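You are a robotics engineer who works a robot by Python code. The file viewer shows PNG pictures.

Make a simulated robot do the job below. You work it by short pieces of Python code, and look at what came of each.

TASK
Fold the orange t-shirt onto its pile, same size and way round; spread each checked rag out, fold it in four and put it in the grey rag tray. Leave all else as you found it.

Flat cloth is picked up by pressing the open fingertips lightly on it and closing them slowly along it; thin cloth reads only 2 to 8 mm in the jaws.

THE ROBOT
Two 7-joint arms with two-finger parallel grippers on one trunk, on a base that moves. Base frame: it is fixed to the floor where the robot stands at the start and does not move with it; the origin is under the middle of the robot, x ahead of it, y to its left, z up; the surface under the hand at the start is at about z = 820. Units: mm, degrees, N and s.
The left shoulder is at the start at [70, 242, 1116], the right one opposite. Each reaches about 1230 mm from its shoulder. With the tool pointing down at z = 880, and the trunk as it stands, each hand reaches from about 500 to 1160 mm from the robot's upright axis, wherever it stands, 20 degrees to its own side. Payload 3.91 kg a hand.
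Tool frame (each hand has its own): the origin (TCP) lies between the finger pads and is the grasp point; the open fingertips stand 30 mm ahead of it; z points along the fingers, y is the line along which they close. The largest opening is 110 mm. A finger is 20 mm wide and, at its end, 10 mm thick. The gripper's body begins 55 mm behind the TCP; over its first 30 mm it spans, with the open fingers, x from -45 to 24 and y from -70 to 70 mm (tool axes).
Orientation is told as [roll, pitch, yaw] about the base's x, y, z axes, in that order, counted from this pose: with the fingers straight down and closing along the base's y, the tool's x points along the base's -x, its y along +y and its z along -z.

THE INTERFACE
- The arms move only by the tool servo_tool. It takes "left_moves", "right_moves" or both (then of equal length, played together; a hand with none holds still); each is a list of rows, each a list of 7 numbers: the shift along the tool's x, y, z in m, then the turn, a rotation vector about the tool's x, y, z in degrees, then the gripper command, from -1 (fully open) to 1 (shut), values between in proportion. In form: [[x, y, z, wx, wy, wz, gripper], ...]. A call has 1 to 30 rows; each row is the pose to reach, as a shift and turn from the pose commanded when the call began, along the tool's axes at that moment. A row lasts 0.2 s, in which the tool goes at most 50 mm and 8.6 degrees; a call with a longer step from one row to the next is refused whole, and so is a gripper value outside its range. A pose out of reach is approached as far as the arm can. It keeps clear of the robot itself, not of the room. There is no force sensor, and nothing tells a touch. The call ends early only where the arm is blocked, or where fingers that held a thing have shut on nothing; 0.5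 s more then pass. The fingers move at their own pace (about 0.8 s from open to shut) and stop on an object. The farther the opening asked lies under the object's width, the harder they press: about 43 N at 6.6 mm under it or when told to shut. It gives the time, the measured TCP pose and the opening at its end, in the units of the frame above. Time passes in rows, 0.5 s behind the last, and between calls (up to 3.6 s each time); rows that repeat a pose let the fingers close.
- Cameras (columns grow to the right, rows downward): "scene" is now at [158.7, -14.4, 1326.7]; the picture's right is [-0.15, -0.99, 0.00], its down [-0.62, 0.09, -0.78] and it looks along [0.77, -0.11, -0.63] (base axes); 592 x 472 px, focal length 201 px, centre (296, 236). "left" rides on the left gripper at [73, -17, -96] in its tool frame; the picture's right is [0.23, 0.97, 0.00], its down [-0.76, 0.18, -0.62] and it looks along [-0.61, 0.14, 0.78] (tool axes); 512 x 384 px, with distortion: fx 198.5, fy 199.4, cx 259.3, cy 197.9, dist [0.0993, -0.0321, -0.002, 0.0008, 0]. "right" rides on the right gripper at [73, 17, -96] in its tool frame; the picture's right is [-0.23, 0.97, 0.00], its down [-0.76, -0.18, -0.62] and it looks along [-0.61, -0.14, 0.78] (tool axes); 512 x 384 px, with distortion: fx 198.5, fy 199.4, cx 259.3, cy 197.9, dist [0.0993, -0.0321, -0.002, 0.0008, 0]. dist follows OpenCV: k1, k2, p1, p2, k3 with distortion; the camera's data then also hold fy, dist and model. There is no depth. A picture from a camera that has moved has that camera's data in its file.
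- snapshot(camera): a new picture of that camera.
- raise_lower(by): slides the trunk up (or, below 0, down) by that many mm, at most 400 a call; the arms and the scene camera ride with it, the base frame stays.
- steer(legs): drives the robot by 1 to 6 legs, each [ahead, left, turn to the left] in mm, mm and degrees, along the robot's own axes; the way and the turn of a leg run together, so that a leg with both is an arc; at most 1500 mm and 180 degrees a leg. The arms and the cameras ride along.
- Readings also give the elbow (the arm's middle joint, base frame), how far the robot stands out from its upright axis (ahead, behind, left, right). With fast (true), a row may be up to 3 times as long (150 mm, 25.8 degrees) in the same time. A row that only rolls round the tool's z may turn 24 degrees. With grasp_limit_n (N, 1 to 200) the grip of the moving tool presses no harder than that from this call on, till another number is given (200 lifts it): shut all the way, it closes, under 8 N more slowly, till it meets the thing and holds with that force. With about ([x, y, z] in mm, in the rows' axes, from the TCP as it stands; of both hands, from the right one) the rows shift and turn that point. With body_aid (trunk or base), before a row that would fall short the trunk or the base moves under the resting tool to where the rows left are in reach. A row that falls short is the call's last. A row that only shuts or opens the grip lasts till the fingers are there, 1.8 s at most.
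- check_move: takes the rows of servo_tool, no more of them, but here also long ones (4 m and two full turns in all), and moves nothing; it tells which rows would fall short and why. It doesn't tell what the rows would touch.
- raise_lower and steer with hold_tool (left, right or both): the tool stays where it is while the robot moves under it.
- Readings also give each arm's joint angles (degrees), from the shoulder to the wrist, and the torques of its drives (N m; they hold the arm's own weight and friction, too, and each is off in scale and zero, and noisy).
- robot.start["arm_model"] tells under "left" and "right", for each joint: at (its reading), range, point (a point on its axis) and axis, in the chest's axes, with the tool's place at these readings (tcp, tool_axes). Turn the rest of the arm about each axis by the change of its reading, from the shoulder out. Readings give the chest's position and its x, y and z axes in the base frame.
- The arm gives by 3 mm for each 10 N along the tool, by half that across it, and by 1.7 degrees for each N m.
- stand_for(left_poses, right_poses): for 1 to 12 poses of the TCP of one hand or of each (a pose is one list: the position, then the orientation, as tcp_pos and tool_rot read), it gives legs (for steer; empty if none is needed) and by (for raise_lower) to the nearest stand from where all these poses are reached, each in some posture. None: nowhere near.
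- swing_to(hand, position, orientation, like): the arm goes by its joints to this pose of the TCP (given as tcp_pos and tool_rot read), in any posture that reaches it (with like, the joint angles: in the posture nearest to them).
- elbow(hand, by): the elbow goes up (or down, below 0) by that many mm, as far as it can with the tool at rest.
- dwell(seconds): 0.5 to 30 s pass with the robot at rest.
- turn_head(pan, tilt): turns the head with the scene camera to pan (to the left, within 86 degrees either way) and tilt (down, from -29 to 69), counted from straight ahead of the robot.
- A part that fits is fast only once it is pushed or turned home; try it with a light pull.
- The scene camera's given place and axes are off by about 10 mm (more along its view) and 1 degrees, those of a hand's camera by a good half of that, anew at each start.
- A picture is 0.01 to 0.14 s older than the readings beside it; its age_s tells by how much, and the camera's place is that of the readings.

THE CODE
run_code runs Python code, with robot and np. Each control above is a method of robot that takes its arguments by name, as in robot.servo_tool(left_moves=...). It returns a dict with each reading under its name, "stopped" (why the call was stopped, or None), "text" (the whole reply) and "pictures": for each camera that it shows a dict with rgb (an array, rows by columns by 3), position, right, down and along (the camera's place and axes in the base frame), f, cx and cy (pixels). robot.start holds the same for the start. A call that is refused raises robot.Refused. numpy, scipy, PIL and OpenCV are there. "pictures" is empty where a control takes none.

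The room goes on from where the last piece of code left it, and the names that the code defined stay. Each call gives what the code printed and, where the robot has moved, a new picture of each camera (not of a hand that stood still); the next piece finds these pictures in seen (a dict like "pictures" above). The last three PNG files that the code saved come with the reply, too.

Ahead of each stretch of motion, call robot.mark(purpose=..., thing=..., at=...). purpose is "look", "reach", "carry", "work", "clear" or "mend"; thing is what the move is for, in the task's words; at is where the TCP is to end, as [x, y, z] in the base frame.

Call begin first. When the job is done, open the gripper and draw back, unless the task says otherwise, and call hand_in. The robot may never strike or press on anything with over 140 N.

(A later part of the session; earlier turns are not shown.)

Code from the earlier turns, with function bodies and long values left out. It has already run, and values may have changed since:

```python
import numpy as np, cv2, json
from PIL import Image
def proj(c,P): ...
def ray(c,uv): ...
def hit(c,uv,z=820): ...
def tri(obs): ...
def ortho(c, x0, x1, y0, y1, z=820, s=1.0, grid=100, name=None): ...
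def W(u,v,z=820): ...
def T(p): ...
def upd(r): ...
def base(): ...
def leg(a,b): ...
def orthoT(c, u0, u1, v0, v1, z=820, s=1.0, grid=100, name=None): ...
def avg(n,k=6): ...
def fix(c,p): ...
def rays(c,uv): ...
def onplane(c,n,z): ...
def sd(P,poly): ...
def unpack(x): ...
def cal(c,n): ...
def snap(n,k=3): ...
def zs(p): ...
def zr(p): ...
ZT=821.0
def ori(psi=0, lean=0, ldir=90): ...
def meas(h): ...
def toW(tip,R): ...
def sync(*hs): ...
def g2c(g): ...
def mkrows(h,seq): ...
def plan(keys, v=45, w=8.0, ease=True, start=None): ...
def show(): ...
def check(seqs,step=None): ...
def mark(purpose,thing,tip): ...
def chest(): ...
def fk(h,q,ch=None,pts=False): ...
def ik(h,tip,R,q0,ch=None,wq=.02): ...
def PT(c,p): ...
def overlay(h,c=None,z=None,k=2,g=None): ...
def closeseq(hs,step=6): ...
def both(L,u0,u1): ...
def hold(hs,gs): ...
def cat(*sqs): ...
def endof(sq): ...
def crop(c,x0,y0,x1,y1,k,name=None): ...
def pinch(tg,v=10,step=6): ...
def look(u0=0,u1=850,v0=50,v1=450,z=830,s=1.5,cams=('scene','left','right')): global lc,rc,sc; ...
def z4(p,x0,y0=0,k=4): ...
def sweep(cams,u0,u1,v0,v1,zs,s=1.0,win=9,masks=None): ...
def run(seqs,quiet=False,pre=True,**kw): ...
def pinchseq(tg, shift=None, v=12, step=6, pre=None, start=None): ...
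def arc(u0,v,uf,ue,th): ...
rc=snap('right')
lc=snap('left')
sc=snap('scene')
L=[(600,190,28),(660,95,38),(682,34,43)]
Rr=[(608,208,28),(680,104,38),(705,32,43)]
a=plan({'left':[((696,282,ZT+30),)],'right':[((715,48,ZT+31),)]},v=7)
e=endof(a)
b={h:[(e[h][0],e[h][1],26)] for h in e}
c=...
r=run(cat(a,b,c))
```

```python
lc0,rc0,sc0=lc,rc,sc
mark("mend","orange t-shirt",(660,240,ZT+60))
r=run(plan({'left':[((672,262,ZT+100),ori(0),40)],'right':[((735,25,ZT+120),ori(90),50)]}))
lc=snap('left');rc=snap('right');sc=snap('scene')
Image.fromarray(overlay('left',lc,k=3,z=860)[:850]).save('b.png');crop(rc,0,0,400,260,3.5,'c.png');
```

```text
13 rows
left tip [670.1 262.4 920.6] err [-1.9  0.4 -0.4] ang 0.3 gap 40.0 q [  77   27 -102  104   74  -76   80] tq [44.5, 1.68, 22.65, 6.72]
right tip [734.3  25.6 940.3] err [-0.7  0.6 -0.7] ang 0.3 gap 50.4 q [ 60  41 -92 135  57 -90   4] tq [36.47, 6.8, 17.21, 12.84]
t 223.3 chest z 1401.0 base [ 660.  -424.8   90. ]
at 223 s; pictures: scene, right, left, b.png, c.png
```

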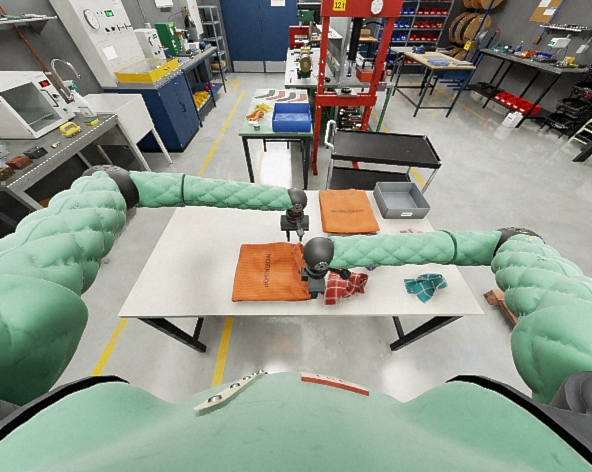

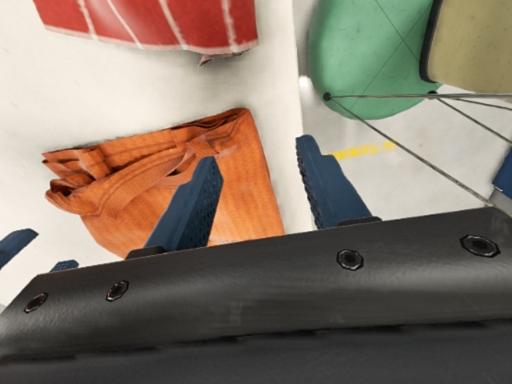

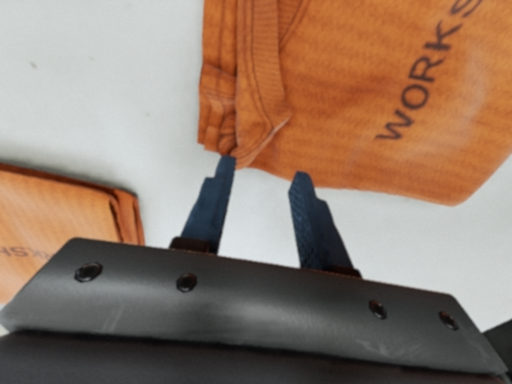

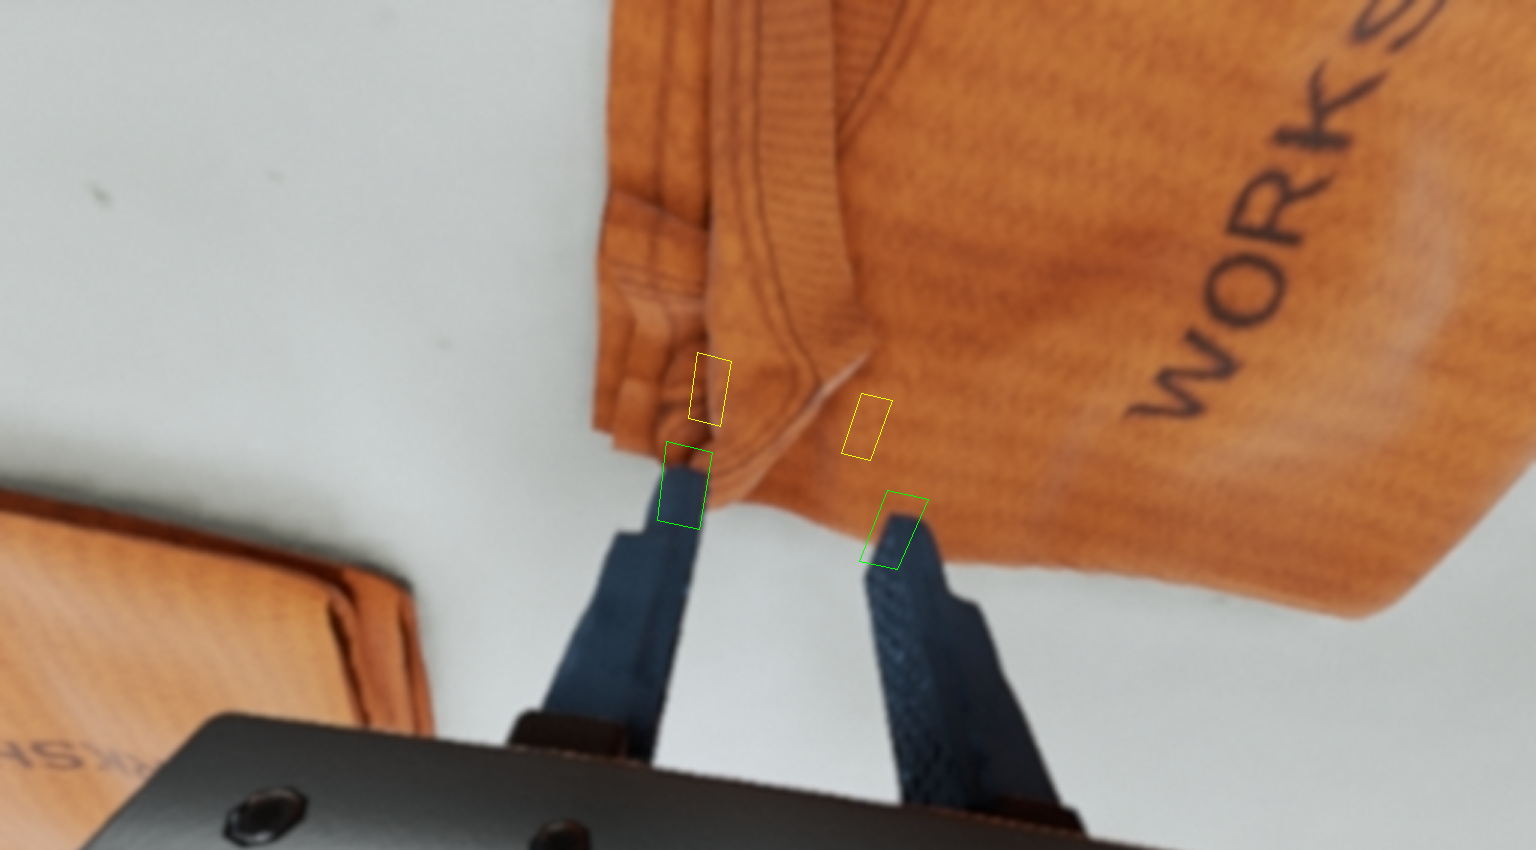

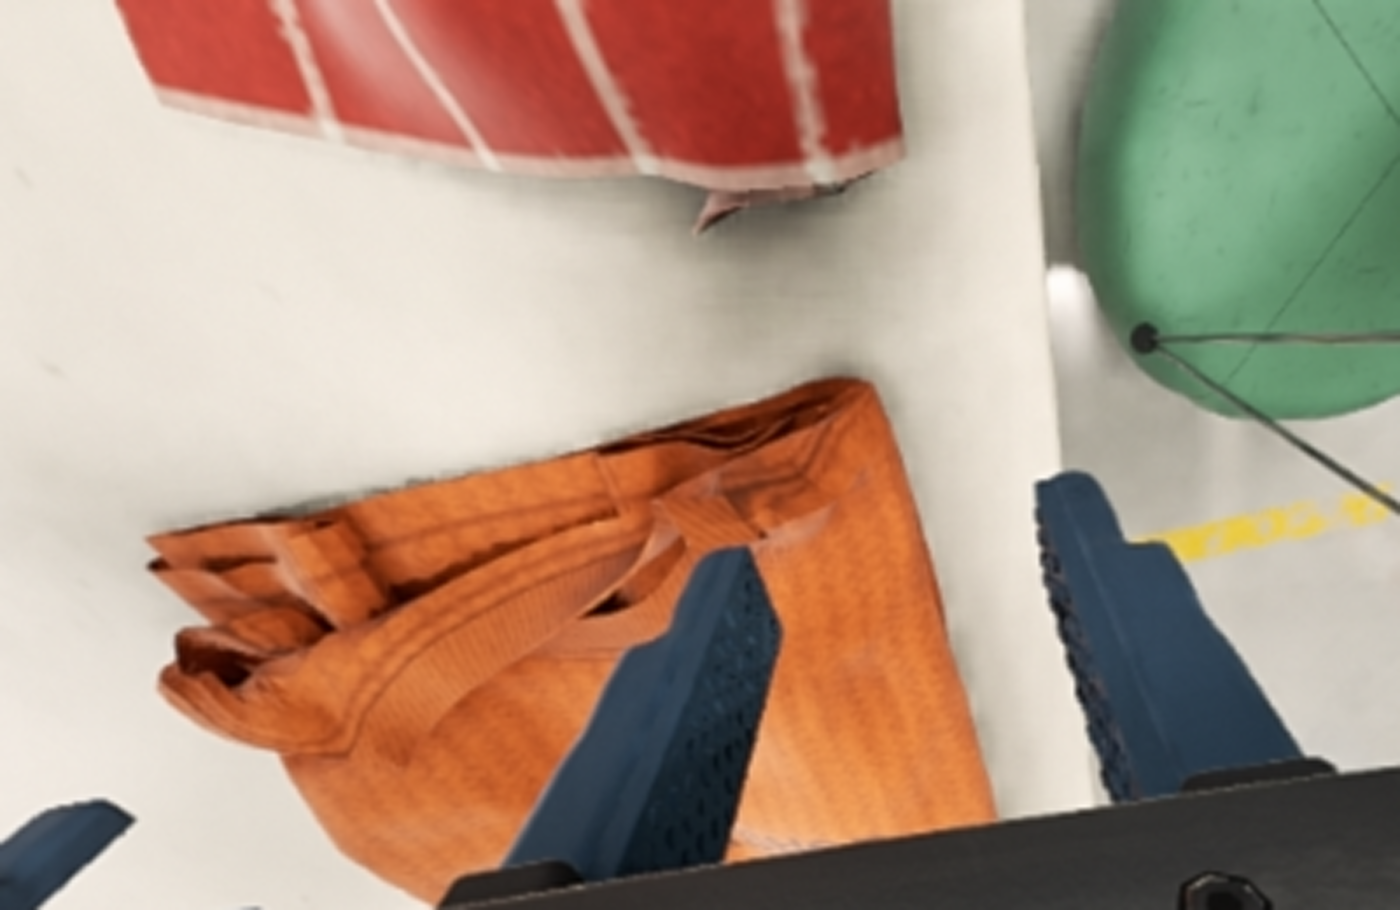

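```python
for n,a,b in [('tip',(870,350),(408,765)),('base',(820,390),(352,752)),('hemcorner',(593,428),(147,538)),('flapedge',(615,192),(345,520))]:
    p,e=tri([(lc,z4(a,0,0,3)),(rc,z4(b,0,0,3.5))]);print(n,T(p),np.array(e))
H,Q=sweep([lc,rc],560,760,120,320,np.arange(820,885,2.),win=7)
print(H[10::20,10::20].astype(int));print(Q[10::20,10::20])
```

```text
tip [651.9 239.7 862.4] [0.1 0.1]
base [663.  253.4 863.4] [0.2 0.2]
hemcorner [739.  304.  817.9] [0.9 0.9]
flapedge [732.8 226.  824. ] [0.6 0.6]
[[854 826 844 846 846 854 836 828 826 820]
 [856 858 850 836 848 854 846 852 830 820]
 [850 882 856 856 854 822 844 830 828 820]
 [884 828 852 854 866 862 844 832 876 820]
 [874 884 848 844 846 856 840 830 820 820]
 [848 884 874 828 828 852 838 828 820 820]
 [854 866 884 822 824 838 862 878 876 878]
 [884 832 856 880 838 820 822 884 884 884]
 [882 880 836 840 842 840 820 826 860 822]
 [884 884 884 884 820 820 820 820 820 820]]
[[ 0.9  0.7  0.2  0.7  0.9  0.7  0.4  0.8  0.8  0.8]
 [ 0.6  0.7  0.2  0.3  0.7  0.4  0.6  0.8  0.7  0.8]
 [ 0.2  0.3  0.4  0.5  0.7  0.2  0.8  0.7  0.6  0.8]
 [ 0.1  0.1  0.5  0.5  0.3  0.4  0.8  0.8  0.8  0.9]
 [ 0.3  0.3  0.4  0.4  0.6  0.8  0.6  0.7  0.7  0.9]
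 [ 0.3  0.2 -0.1  0.2  0.8  0.8  0.6  0.8  0.8  0.7]
 [ 0.4  0.1  0.1 -0.2  0.3  0.5  0.2  0.1  0.6  0.2]
 [ 0.1  0.1  0.3  0.2  0.4  0.2  0.3  0.1  0.1  0. ]
 [-0.   0.1  0.3  0.1  0.2  0.   0.   0.   0.   0. ]
 [ 0.  -0.   0.  -0.   0.   0.   0.   0.   0.   0. ]]
at 223 s; pictures: none, as the robot has not moved
```

```python
a=plan({'left':[((630,240,885),ori(0,10,0),8),((627,238,850),)]},v=[30,15])
b=plan({'left':[((665,238,850),),((700,238,849),ori(0,4,0)),((738,238,843),ori(0)),((778,240,840),),((775,270,900),None,30),((735,300,ZT+110),ori(-35),50)]},v=[12,12,12,14,35,40],start=endof(a))
r=run(cat(a,b))
lc=snap('left');rc=snap('right');sc=snap('scene')
crop(lc,0,0,512,260,3,'b.png');crop(rc,0,40,300,260,4.5,'c.png');
```

```text
26 rows
left tip [733.4 300.  930.9] err [-1.6  0.  -0.1] ang 0.3 gap 50.4 q [  79   20 -102   95   77  -75   44] tq [46.85, -0.23, 23.35, 4.97]
right tip [734.7  25.5 940.3] err [-0.3  0.5 -0.7] ang 0.3 gap 50.4 q [ 60  41 -92 135  57 -90   4] tq [36.34, 6.38, 16.69, 13.03]
t 229.1 chest z 1400.5 base [ 660.  -424.8   90. ]
at 229 s; pictures: scene, left, b.png, c.png
```

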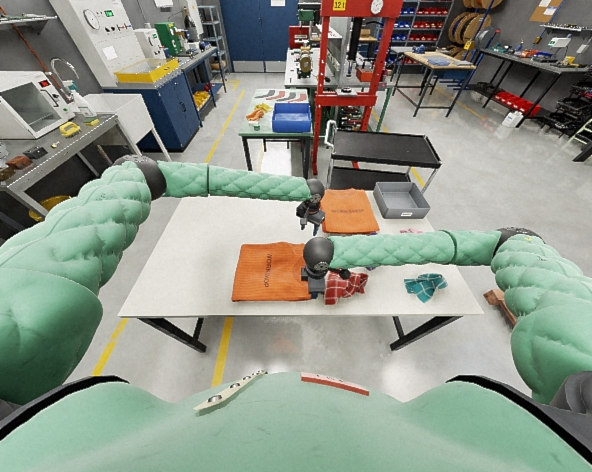

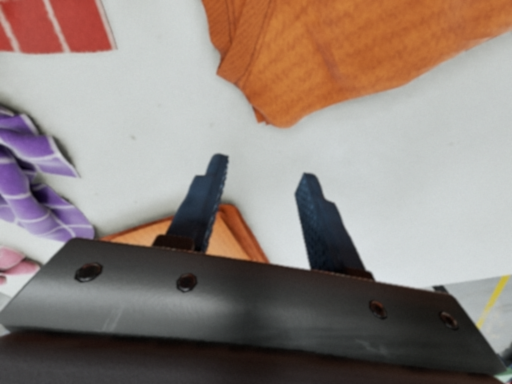

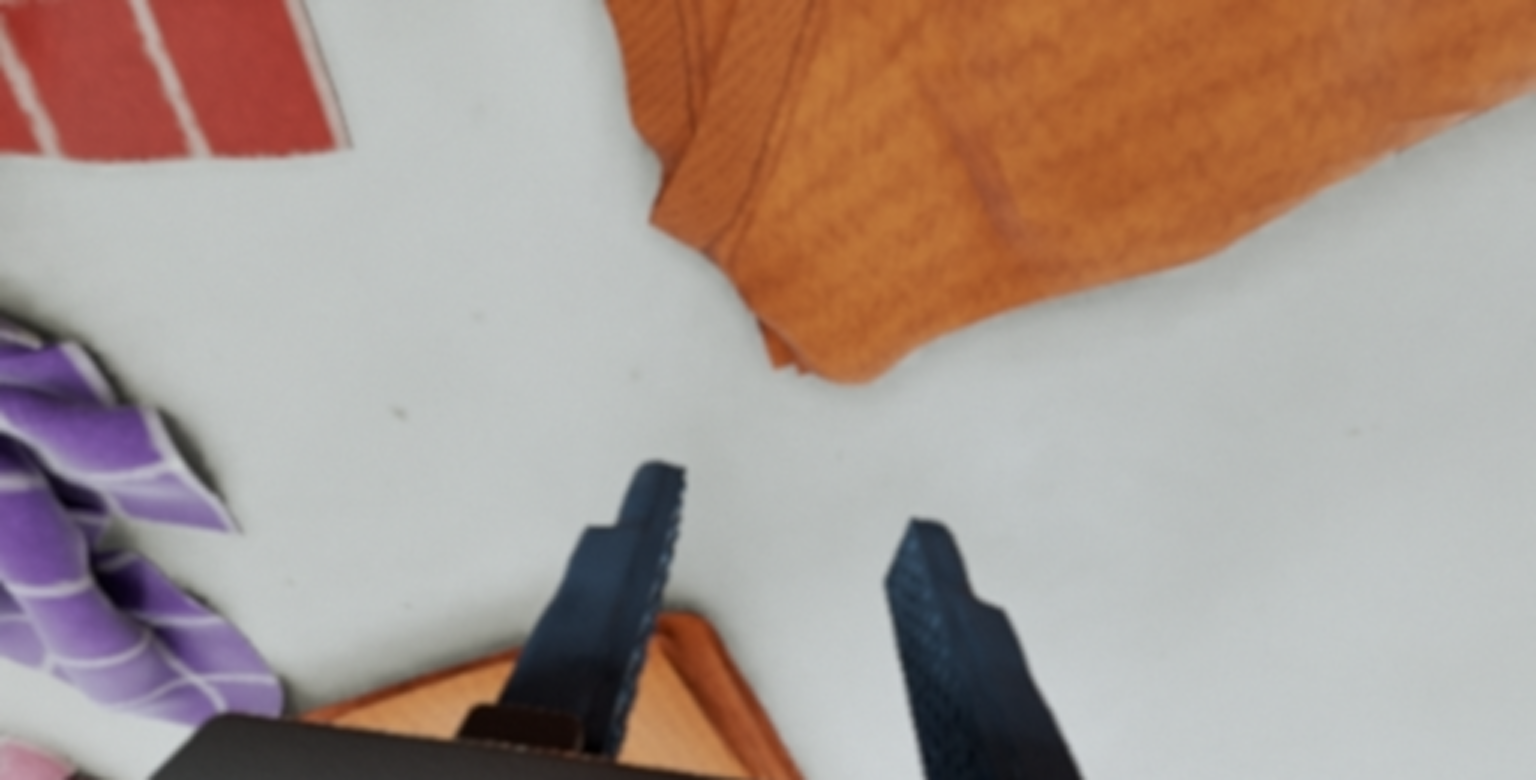

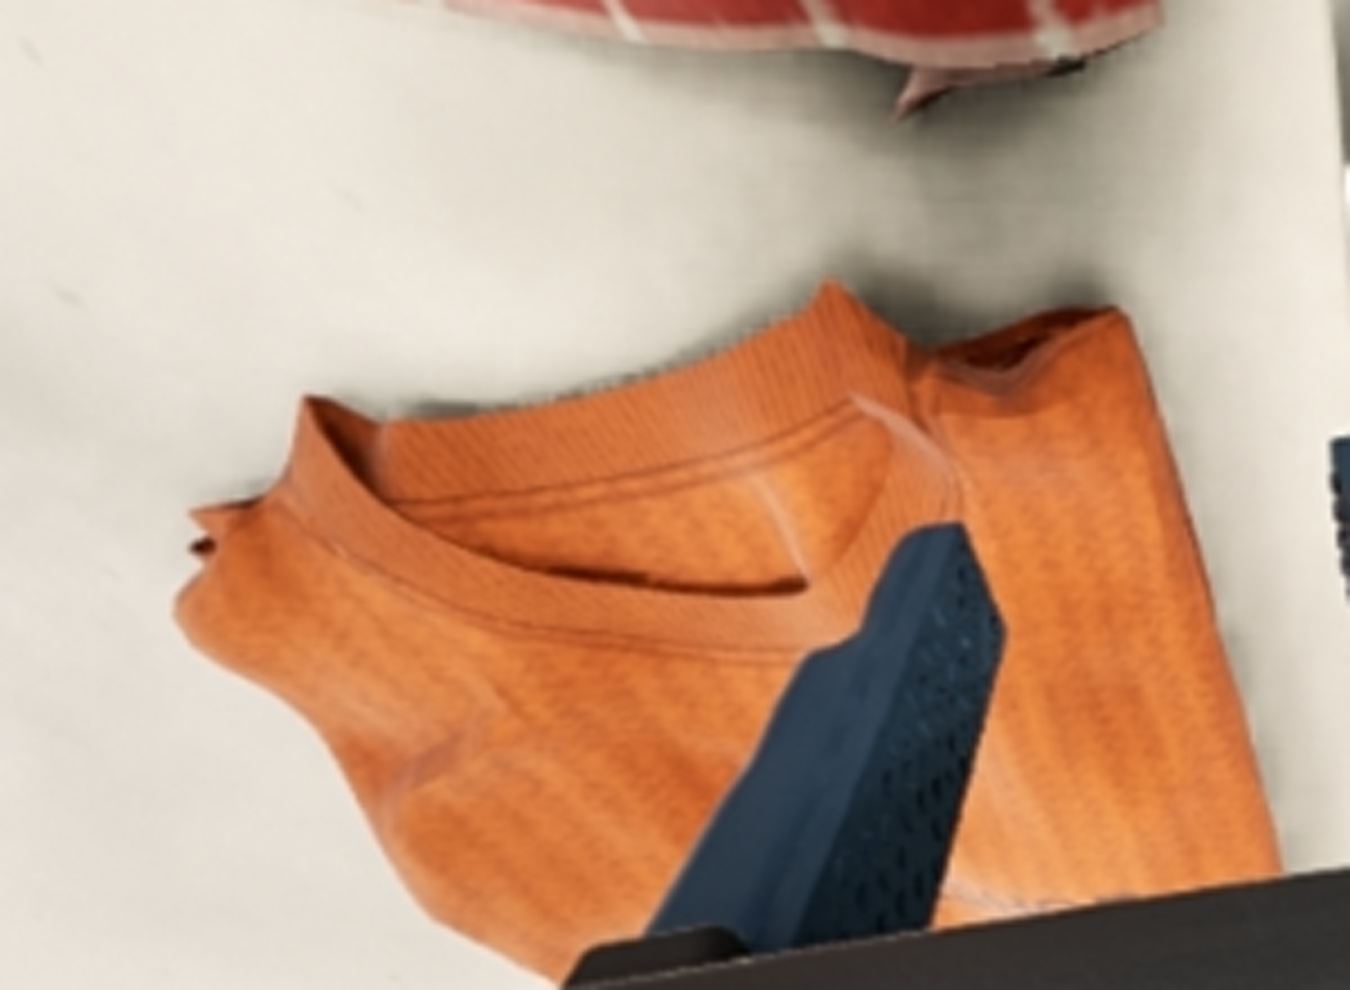

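```python
Image.fromarray(np.hstack([orthoT(lc,600,800,0,350,z=835,s=2.5,grid=50),orthoT(rc,600,800,0,350,z=835,s=2.5,grid=50),orthoT(sc,400,800,0,350,z=838,s=2.5,grid=50)[:,:500]])).save('a.png')
def sidepose(inner,out,g,dz,psi):
    # inner: centre of the inner fingertip; out: table direction (deg) to the outer finger; dz: how much lower the outer fingertip is
    d=np.array([np.cos(np.radians(out)),np.sin(np.radians(out)),0]);ge=max(g,14)+10
    a=np.degrees(np.arcsin(dz/ge))
    return np.array(inner,float)+(d*np.cos(np.radians(a))-np.array([0,0,1])*np.sin(np.radians(a)))*ge/2,ori(psi,a,out+180),g
mark("reach","orange t-shirt",(708,293,ZT))
IL=(708,260,827);IR=(712,75,827)
pl=sidepose(IL,90,54,5.5,-90);pr=sidepose(IR,270,50,5.5,90)
r=run(plan({'left':[(pl[0]+[0,0,75],pl[1],pl[2]),(pl[0]+[0,0,45],)],'right':[(pr[0]+[0,0,75],pr[1],pr[2]),(pr[0]+[0,0,45],)]}))
lc=snap('left');rc=snap('right')
Image.fromarray(overlay('left',lc,k=3,z=828)[:850]).save('b.png');Image.fromarray(overlay('right',rc,k=3,z=828)[:850]).save('c.png')
```

```text
9 rows
left tip [706.  292.2 868.7] err [-2.   0.3 -0.5] ang 0.2 gap 54.4 q [  77   21 -106   92   81  -71  -16] tq [47.37, 0.46, 21.8, 4.72]
right tip [711.1  45.  867.8] err [-0.9 -0.1 -1.4] ang 0.2 gap 50.4 q [ 56  38 -97 128  46 -86   4] tq [36.86, 6.5, 17.16, 14.52]
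t 231.5 chest z 1401.2 base [ 660.  -424.8   90. ]
at 232 s; pictures: scene, right, left, a.png, b.png, c.png
```

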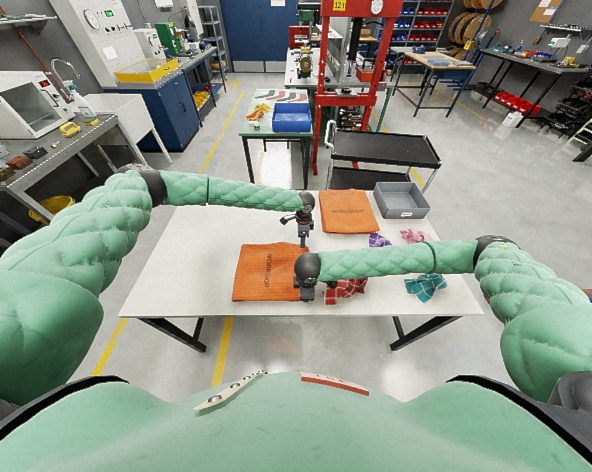

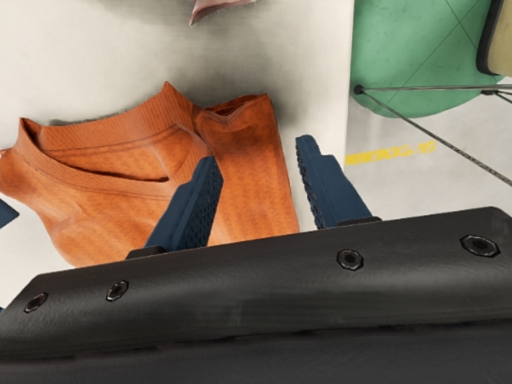

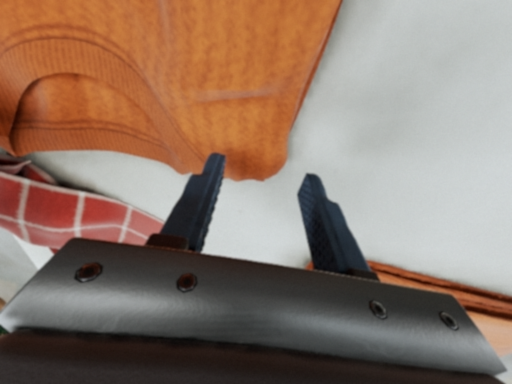

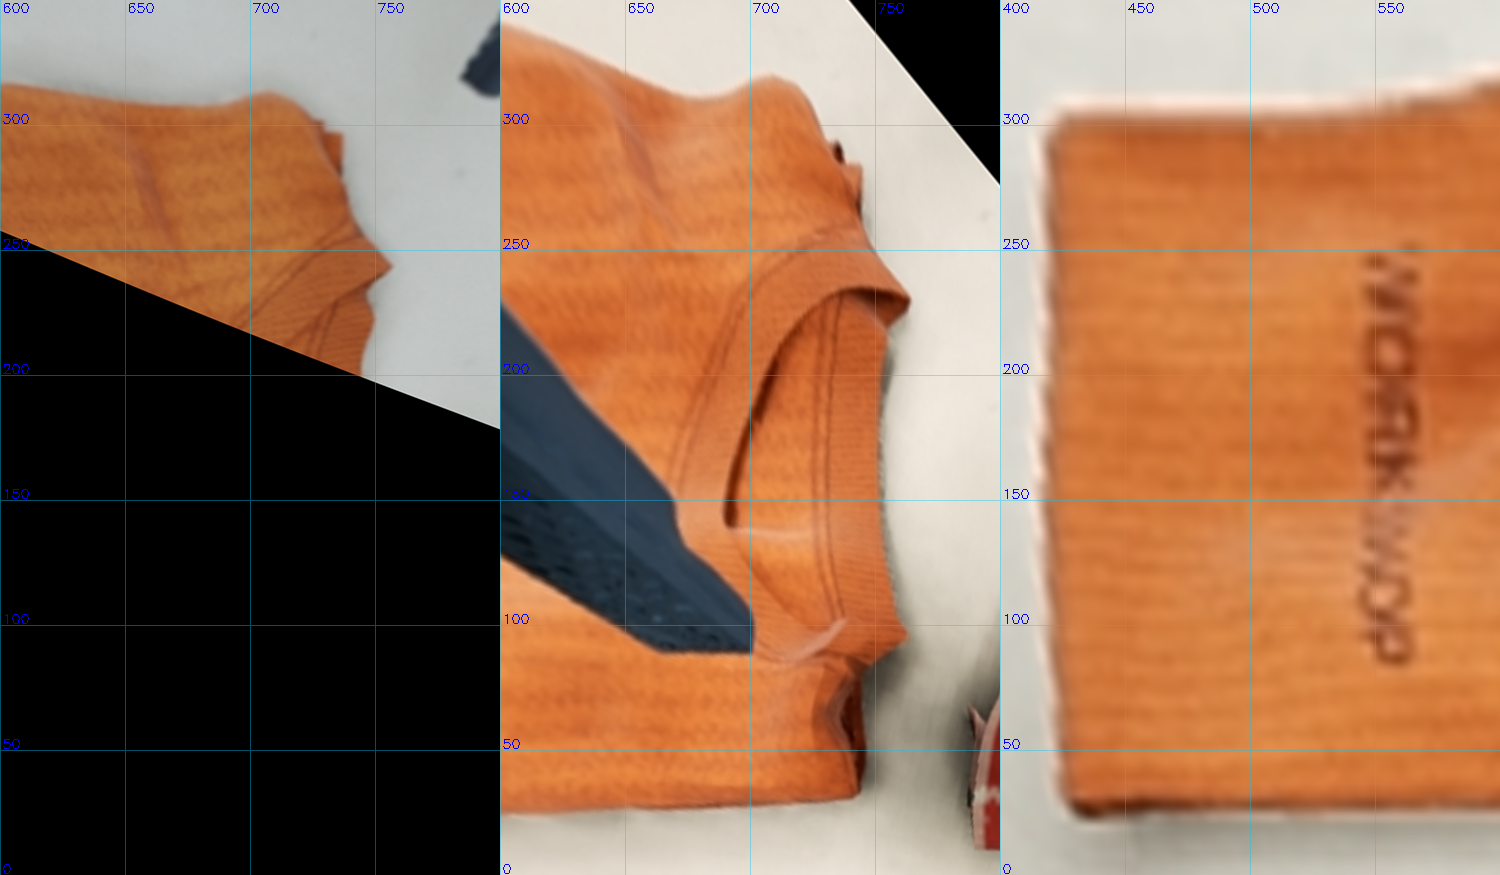

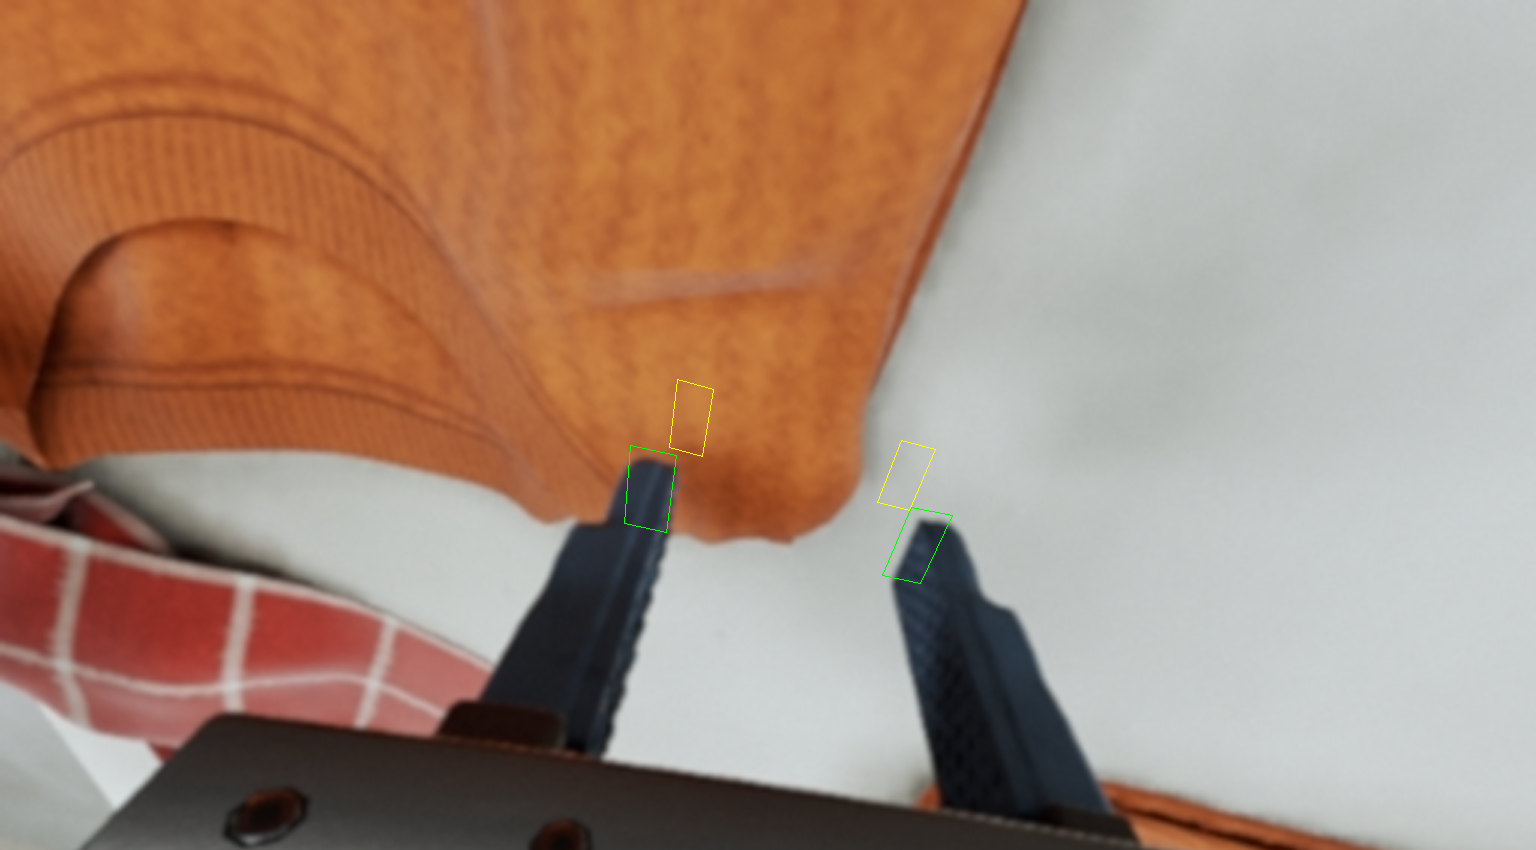

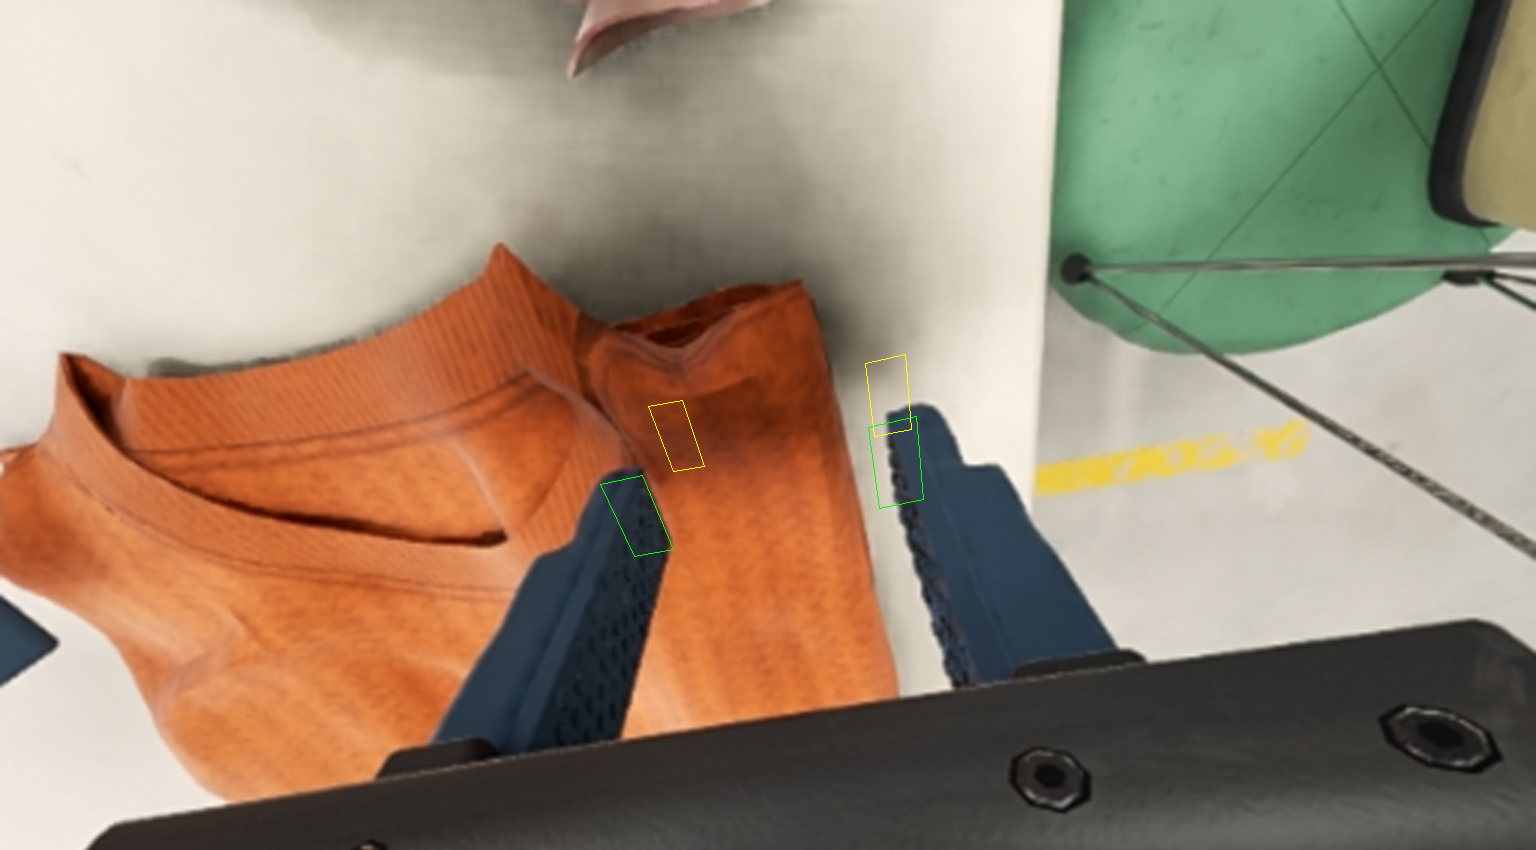

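```python
IL=(707,259,827.5);IR=(712,79,828)
pl=sidepose(IL,90,54,5.5,-90);pr=sidepose(IR,270,50,5.5,90)
r=run(plan({'left':[pl],'right':[pr]},v=12))
a={'left':[sidepose(IL,90,g,5.5,-90) for g in (54,48,42,36,30,24,18,12,0,0,0)],'right':[sidepose(IR,270,g,5.5,90) for g in (50,45,40,35,29,23,18,12,0,0,0)]}
r=run(a)
lc=snap('left');rc=snap('right');crop(lc,60,20,400,260,4,'b.png');crop(rc,60,20,400,260,4,'c.png');
```

```text
5 rows
left tip [705.  291.1 826.2] err [-2.   0.2  1.5] ang 0.3 gap 54.4 q [  74   20 -108   89   80  -69  -17] tq [44.49, -0.44, 20.59, 5.09]
right tip [710.8  49.  825.3] err [-1.2 -0.1  0.1] ang 0.1 gap 50.4 q [ 54  37 -98 125  43 -83   3] tq [35.02, 6.42, 15.28, 13.33]
t 233.0 chest z 1401.8 base [ 660.  -424.8   90. ]
11 rows
left tip [705.8 271.8 826.8] err [-1.2  1.1  2. ] ang 0.2 gap 4.4 q [  73   19 -106   87   87  -73  -21] tq [42.7, 0.02, 18.01, 5.17]
right tip [710.5  67.1 826.7] err [-1.5 -0.2  1.5] ang 0.5 gap 6.8 q [ 54  37 -99 125  34 -84   5] tq [33.31, 6.39, 14.12, 12.44]
t 236.6 chest z 1401.7 base [ 660.  -424.8   90. ]
at 239 s; pictures: scene, right, left, b.png, c.png
```

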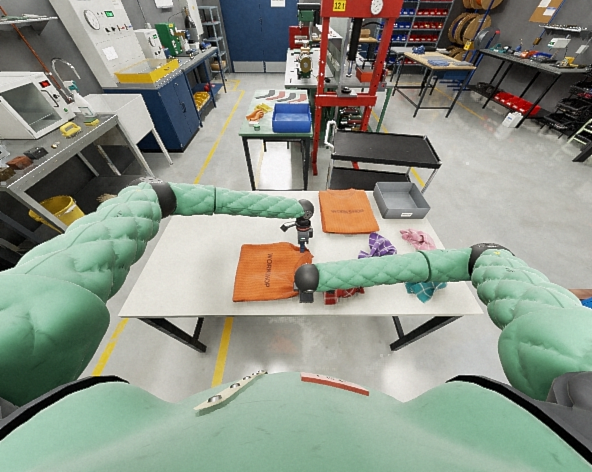

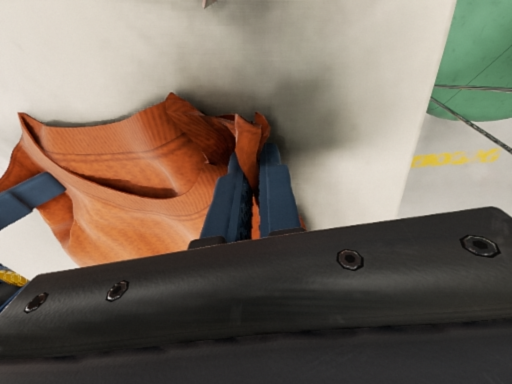

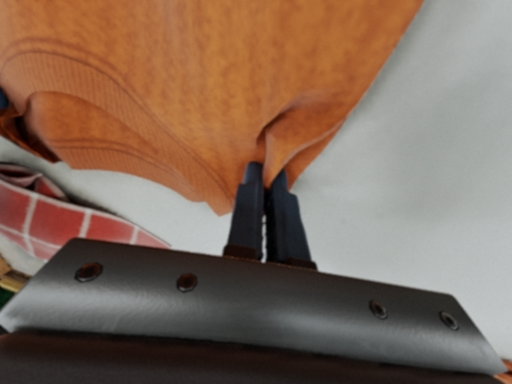

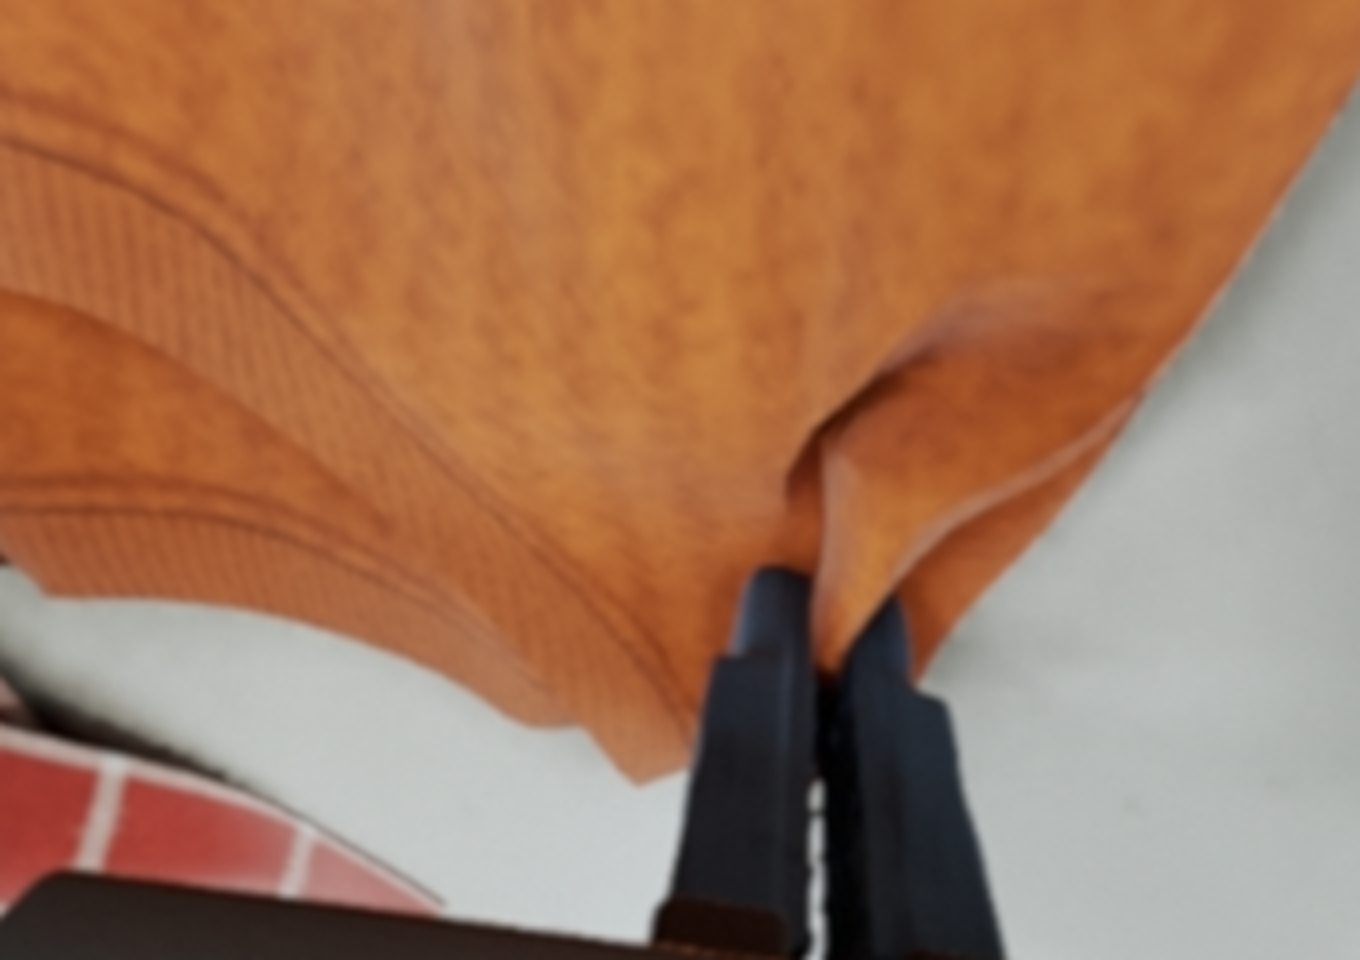

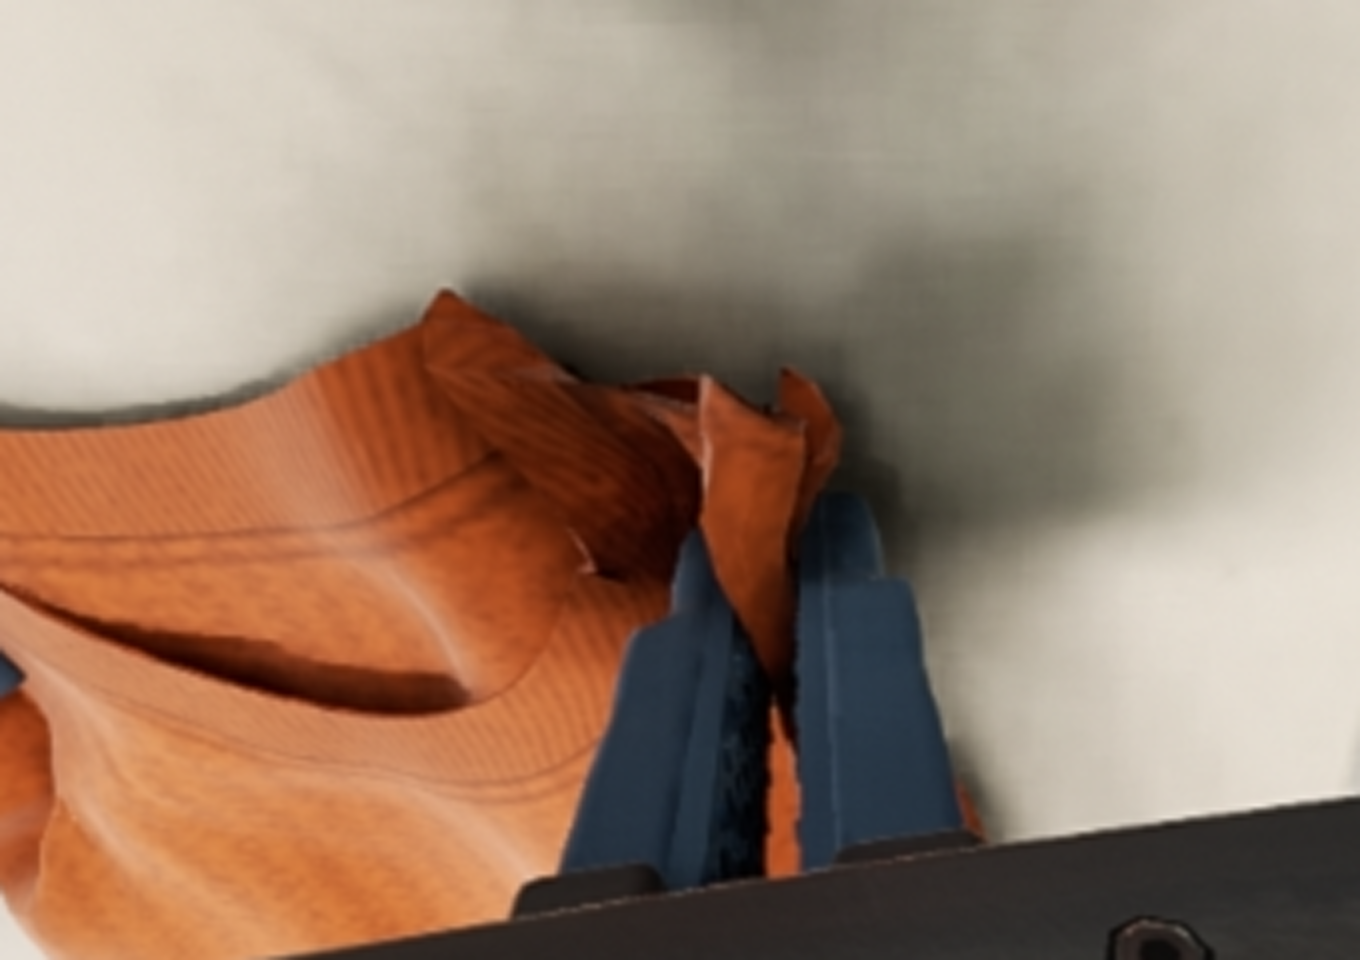

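```python
mark("carry","orange t-shirt",(950,660,875))
r=run(plan({'left':[((703,272,ZT+60),)],'right':[((707,66,ZT+60),)]},v=14))
lc=snap('left');rc=snap('right');sc=snap('scene');crop(lc,60,20,400,260,4,'b.png');crop(rc,0,20,340,260,4,'c.png');crop(sc,215,200,345,320,8,'a.png');
```

```text
6 rows
left tip [701.3 272.3 880.5] err [-1.7  0.3 -0.5] ang 0.2 gap 4.4 q [  77   21 -105   91   89  -75  -20] tq [47.06, -0.32, 22.45, 5.06]
right tip [706.2  66.3 880.3] err [-0.8  0.3 -0.7] ang 0.3 gap 6.4 q [ 57  37 -97 130  38 -88   6] tq [36.92, 6.21, 16.73, 14.4]
t 240.7 chest z 1400.7 base [ 660.  -424.8   90. ]
at 241 s; pictures: scene, right, left, b.png, c.png, a.png
```

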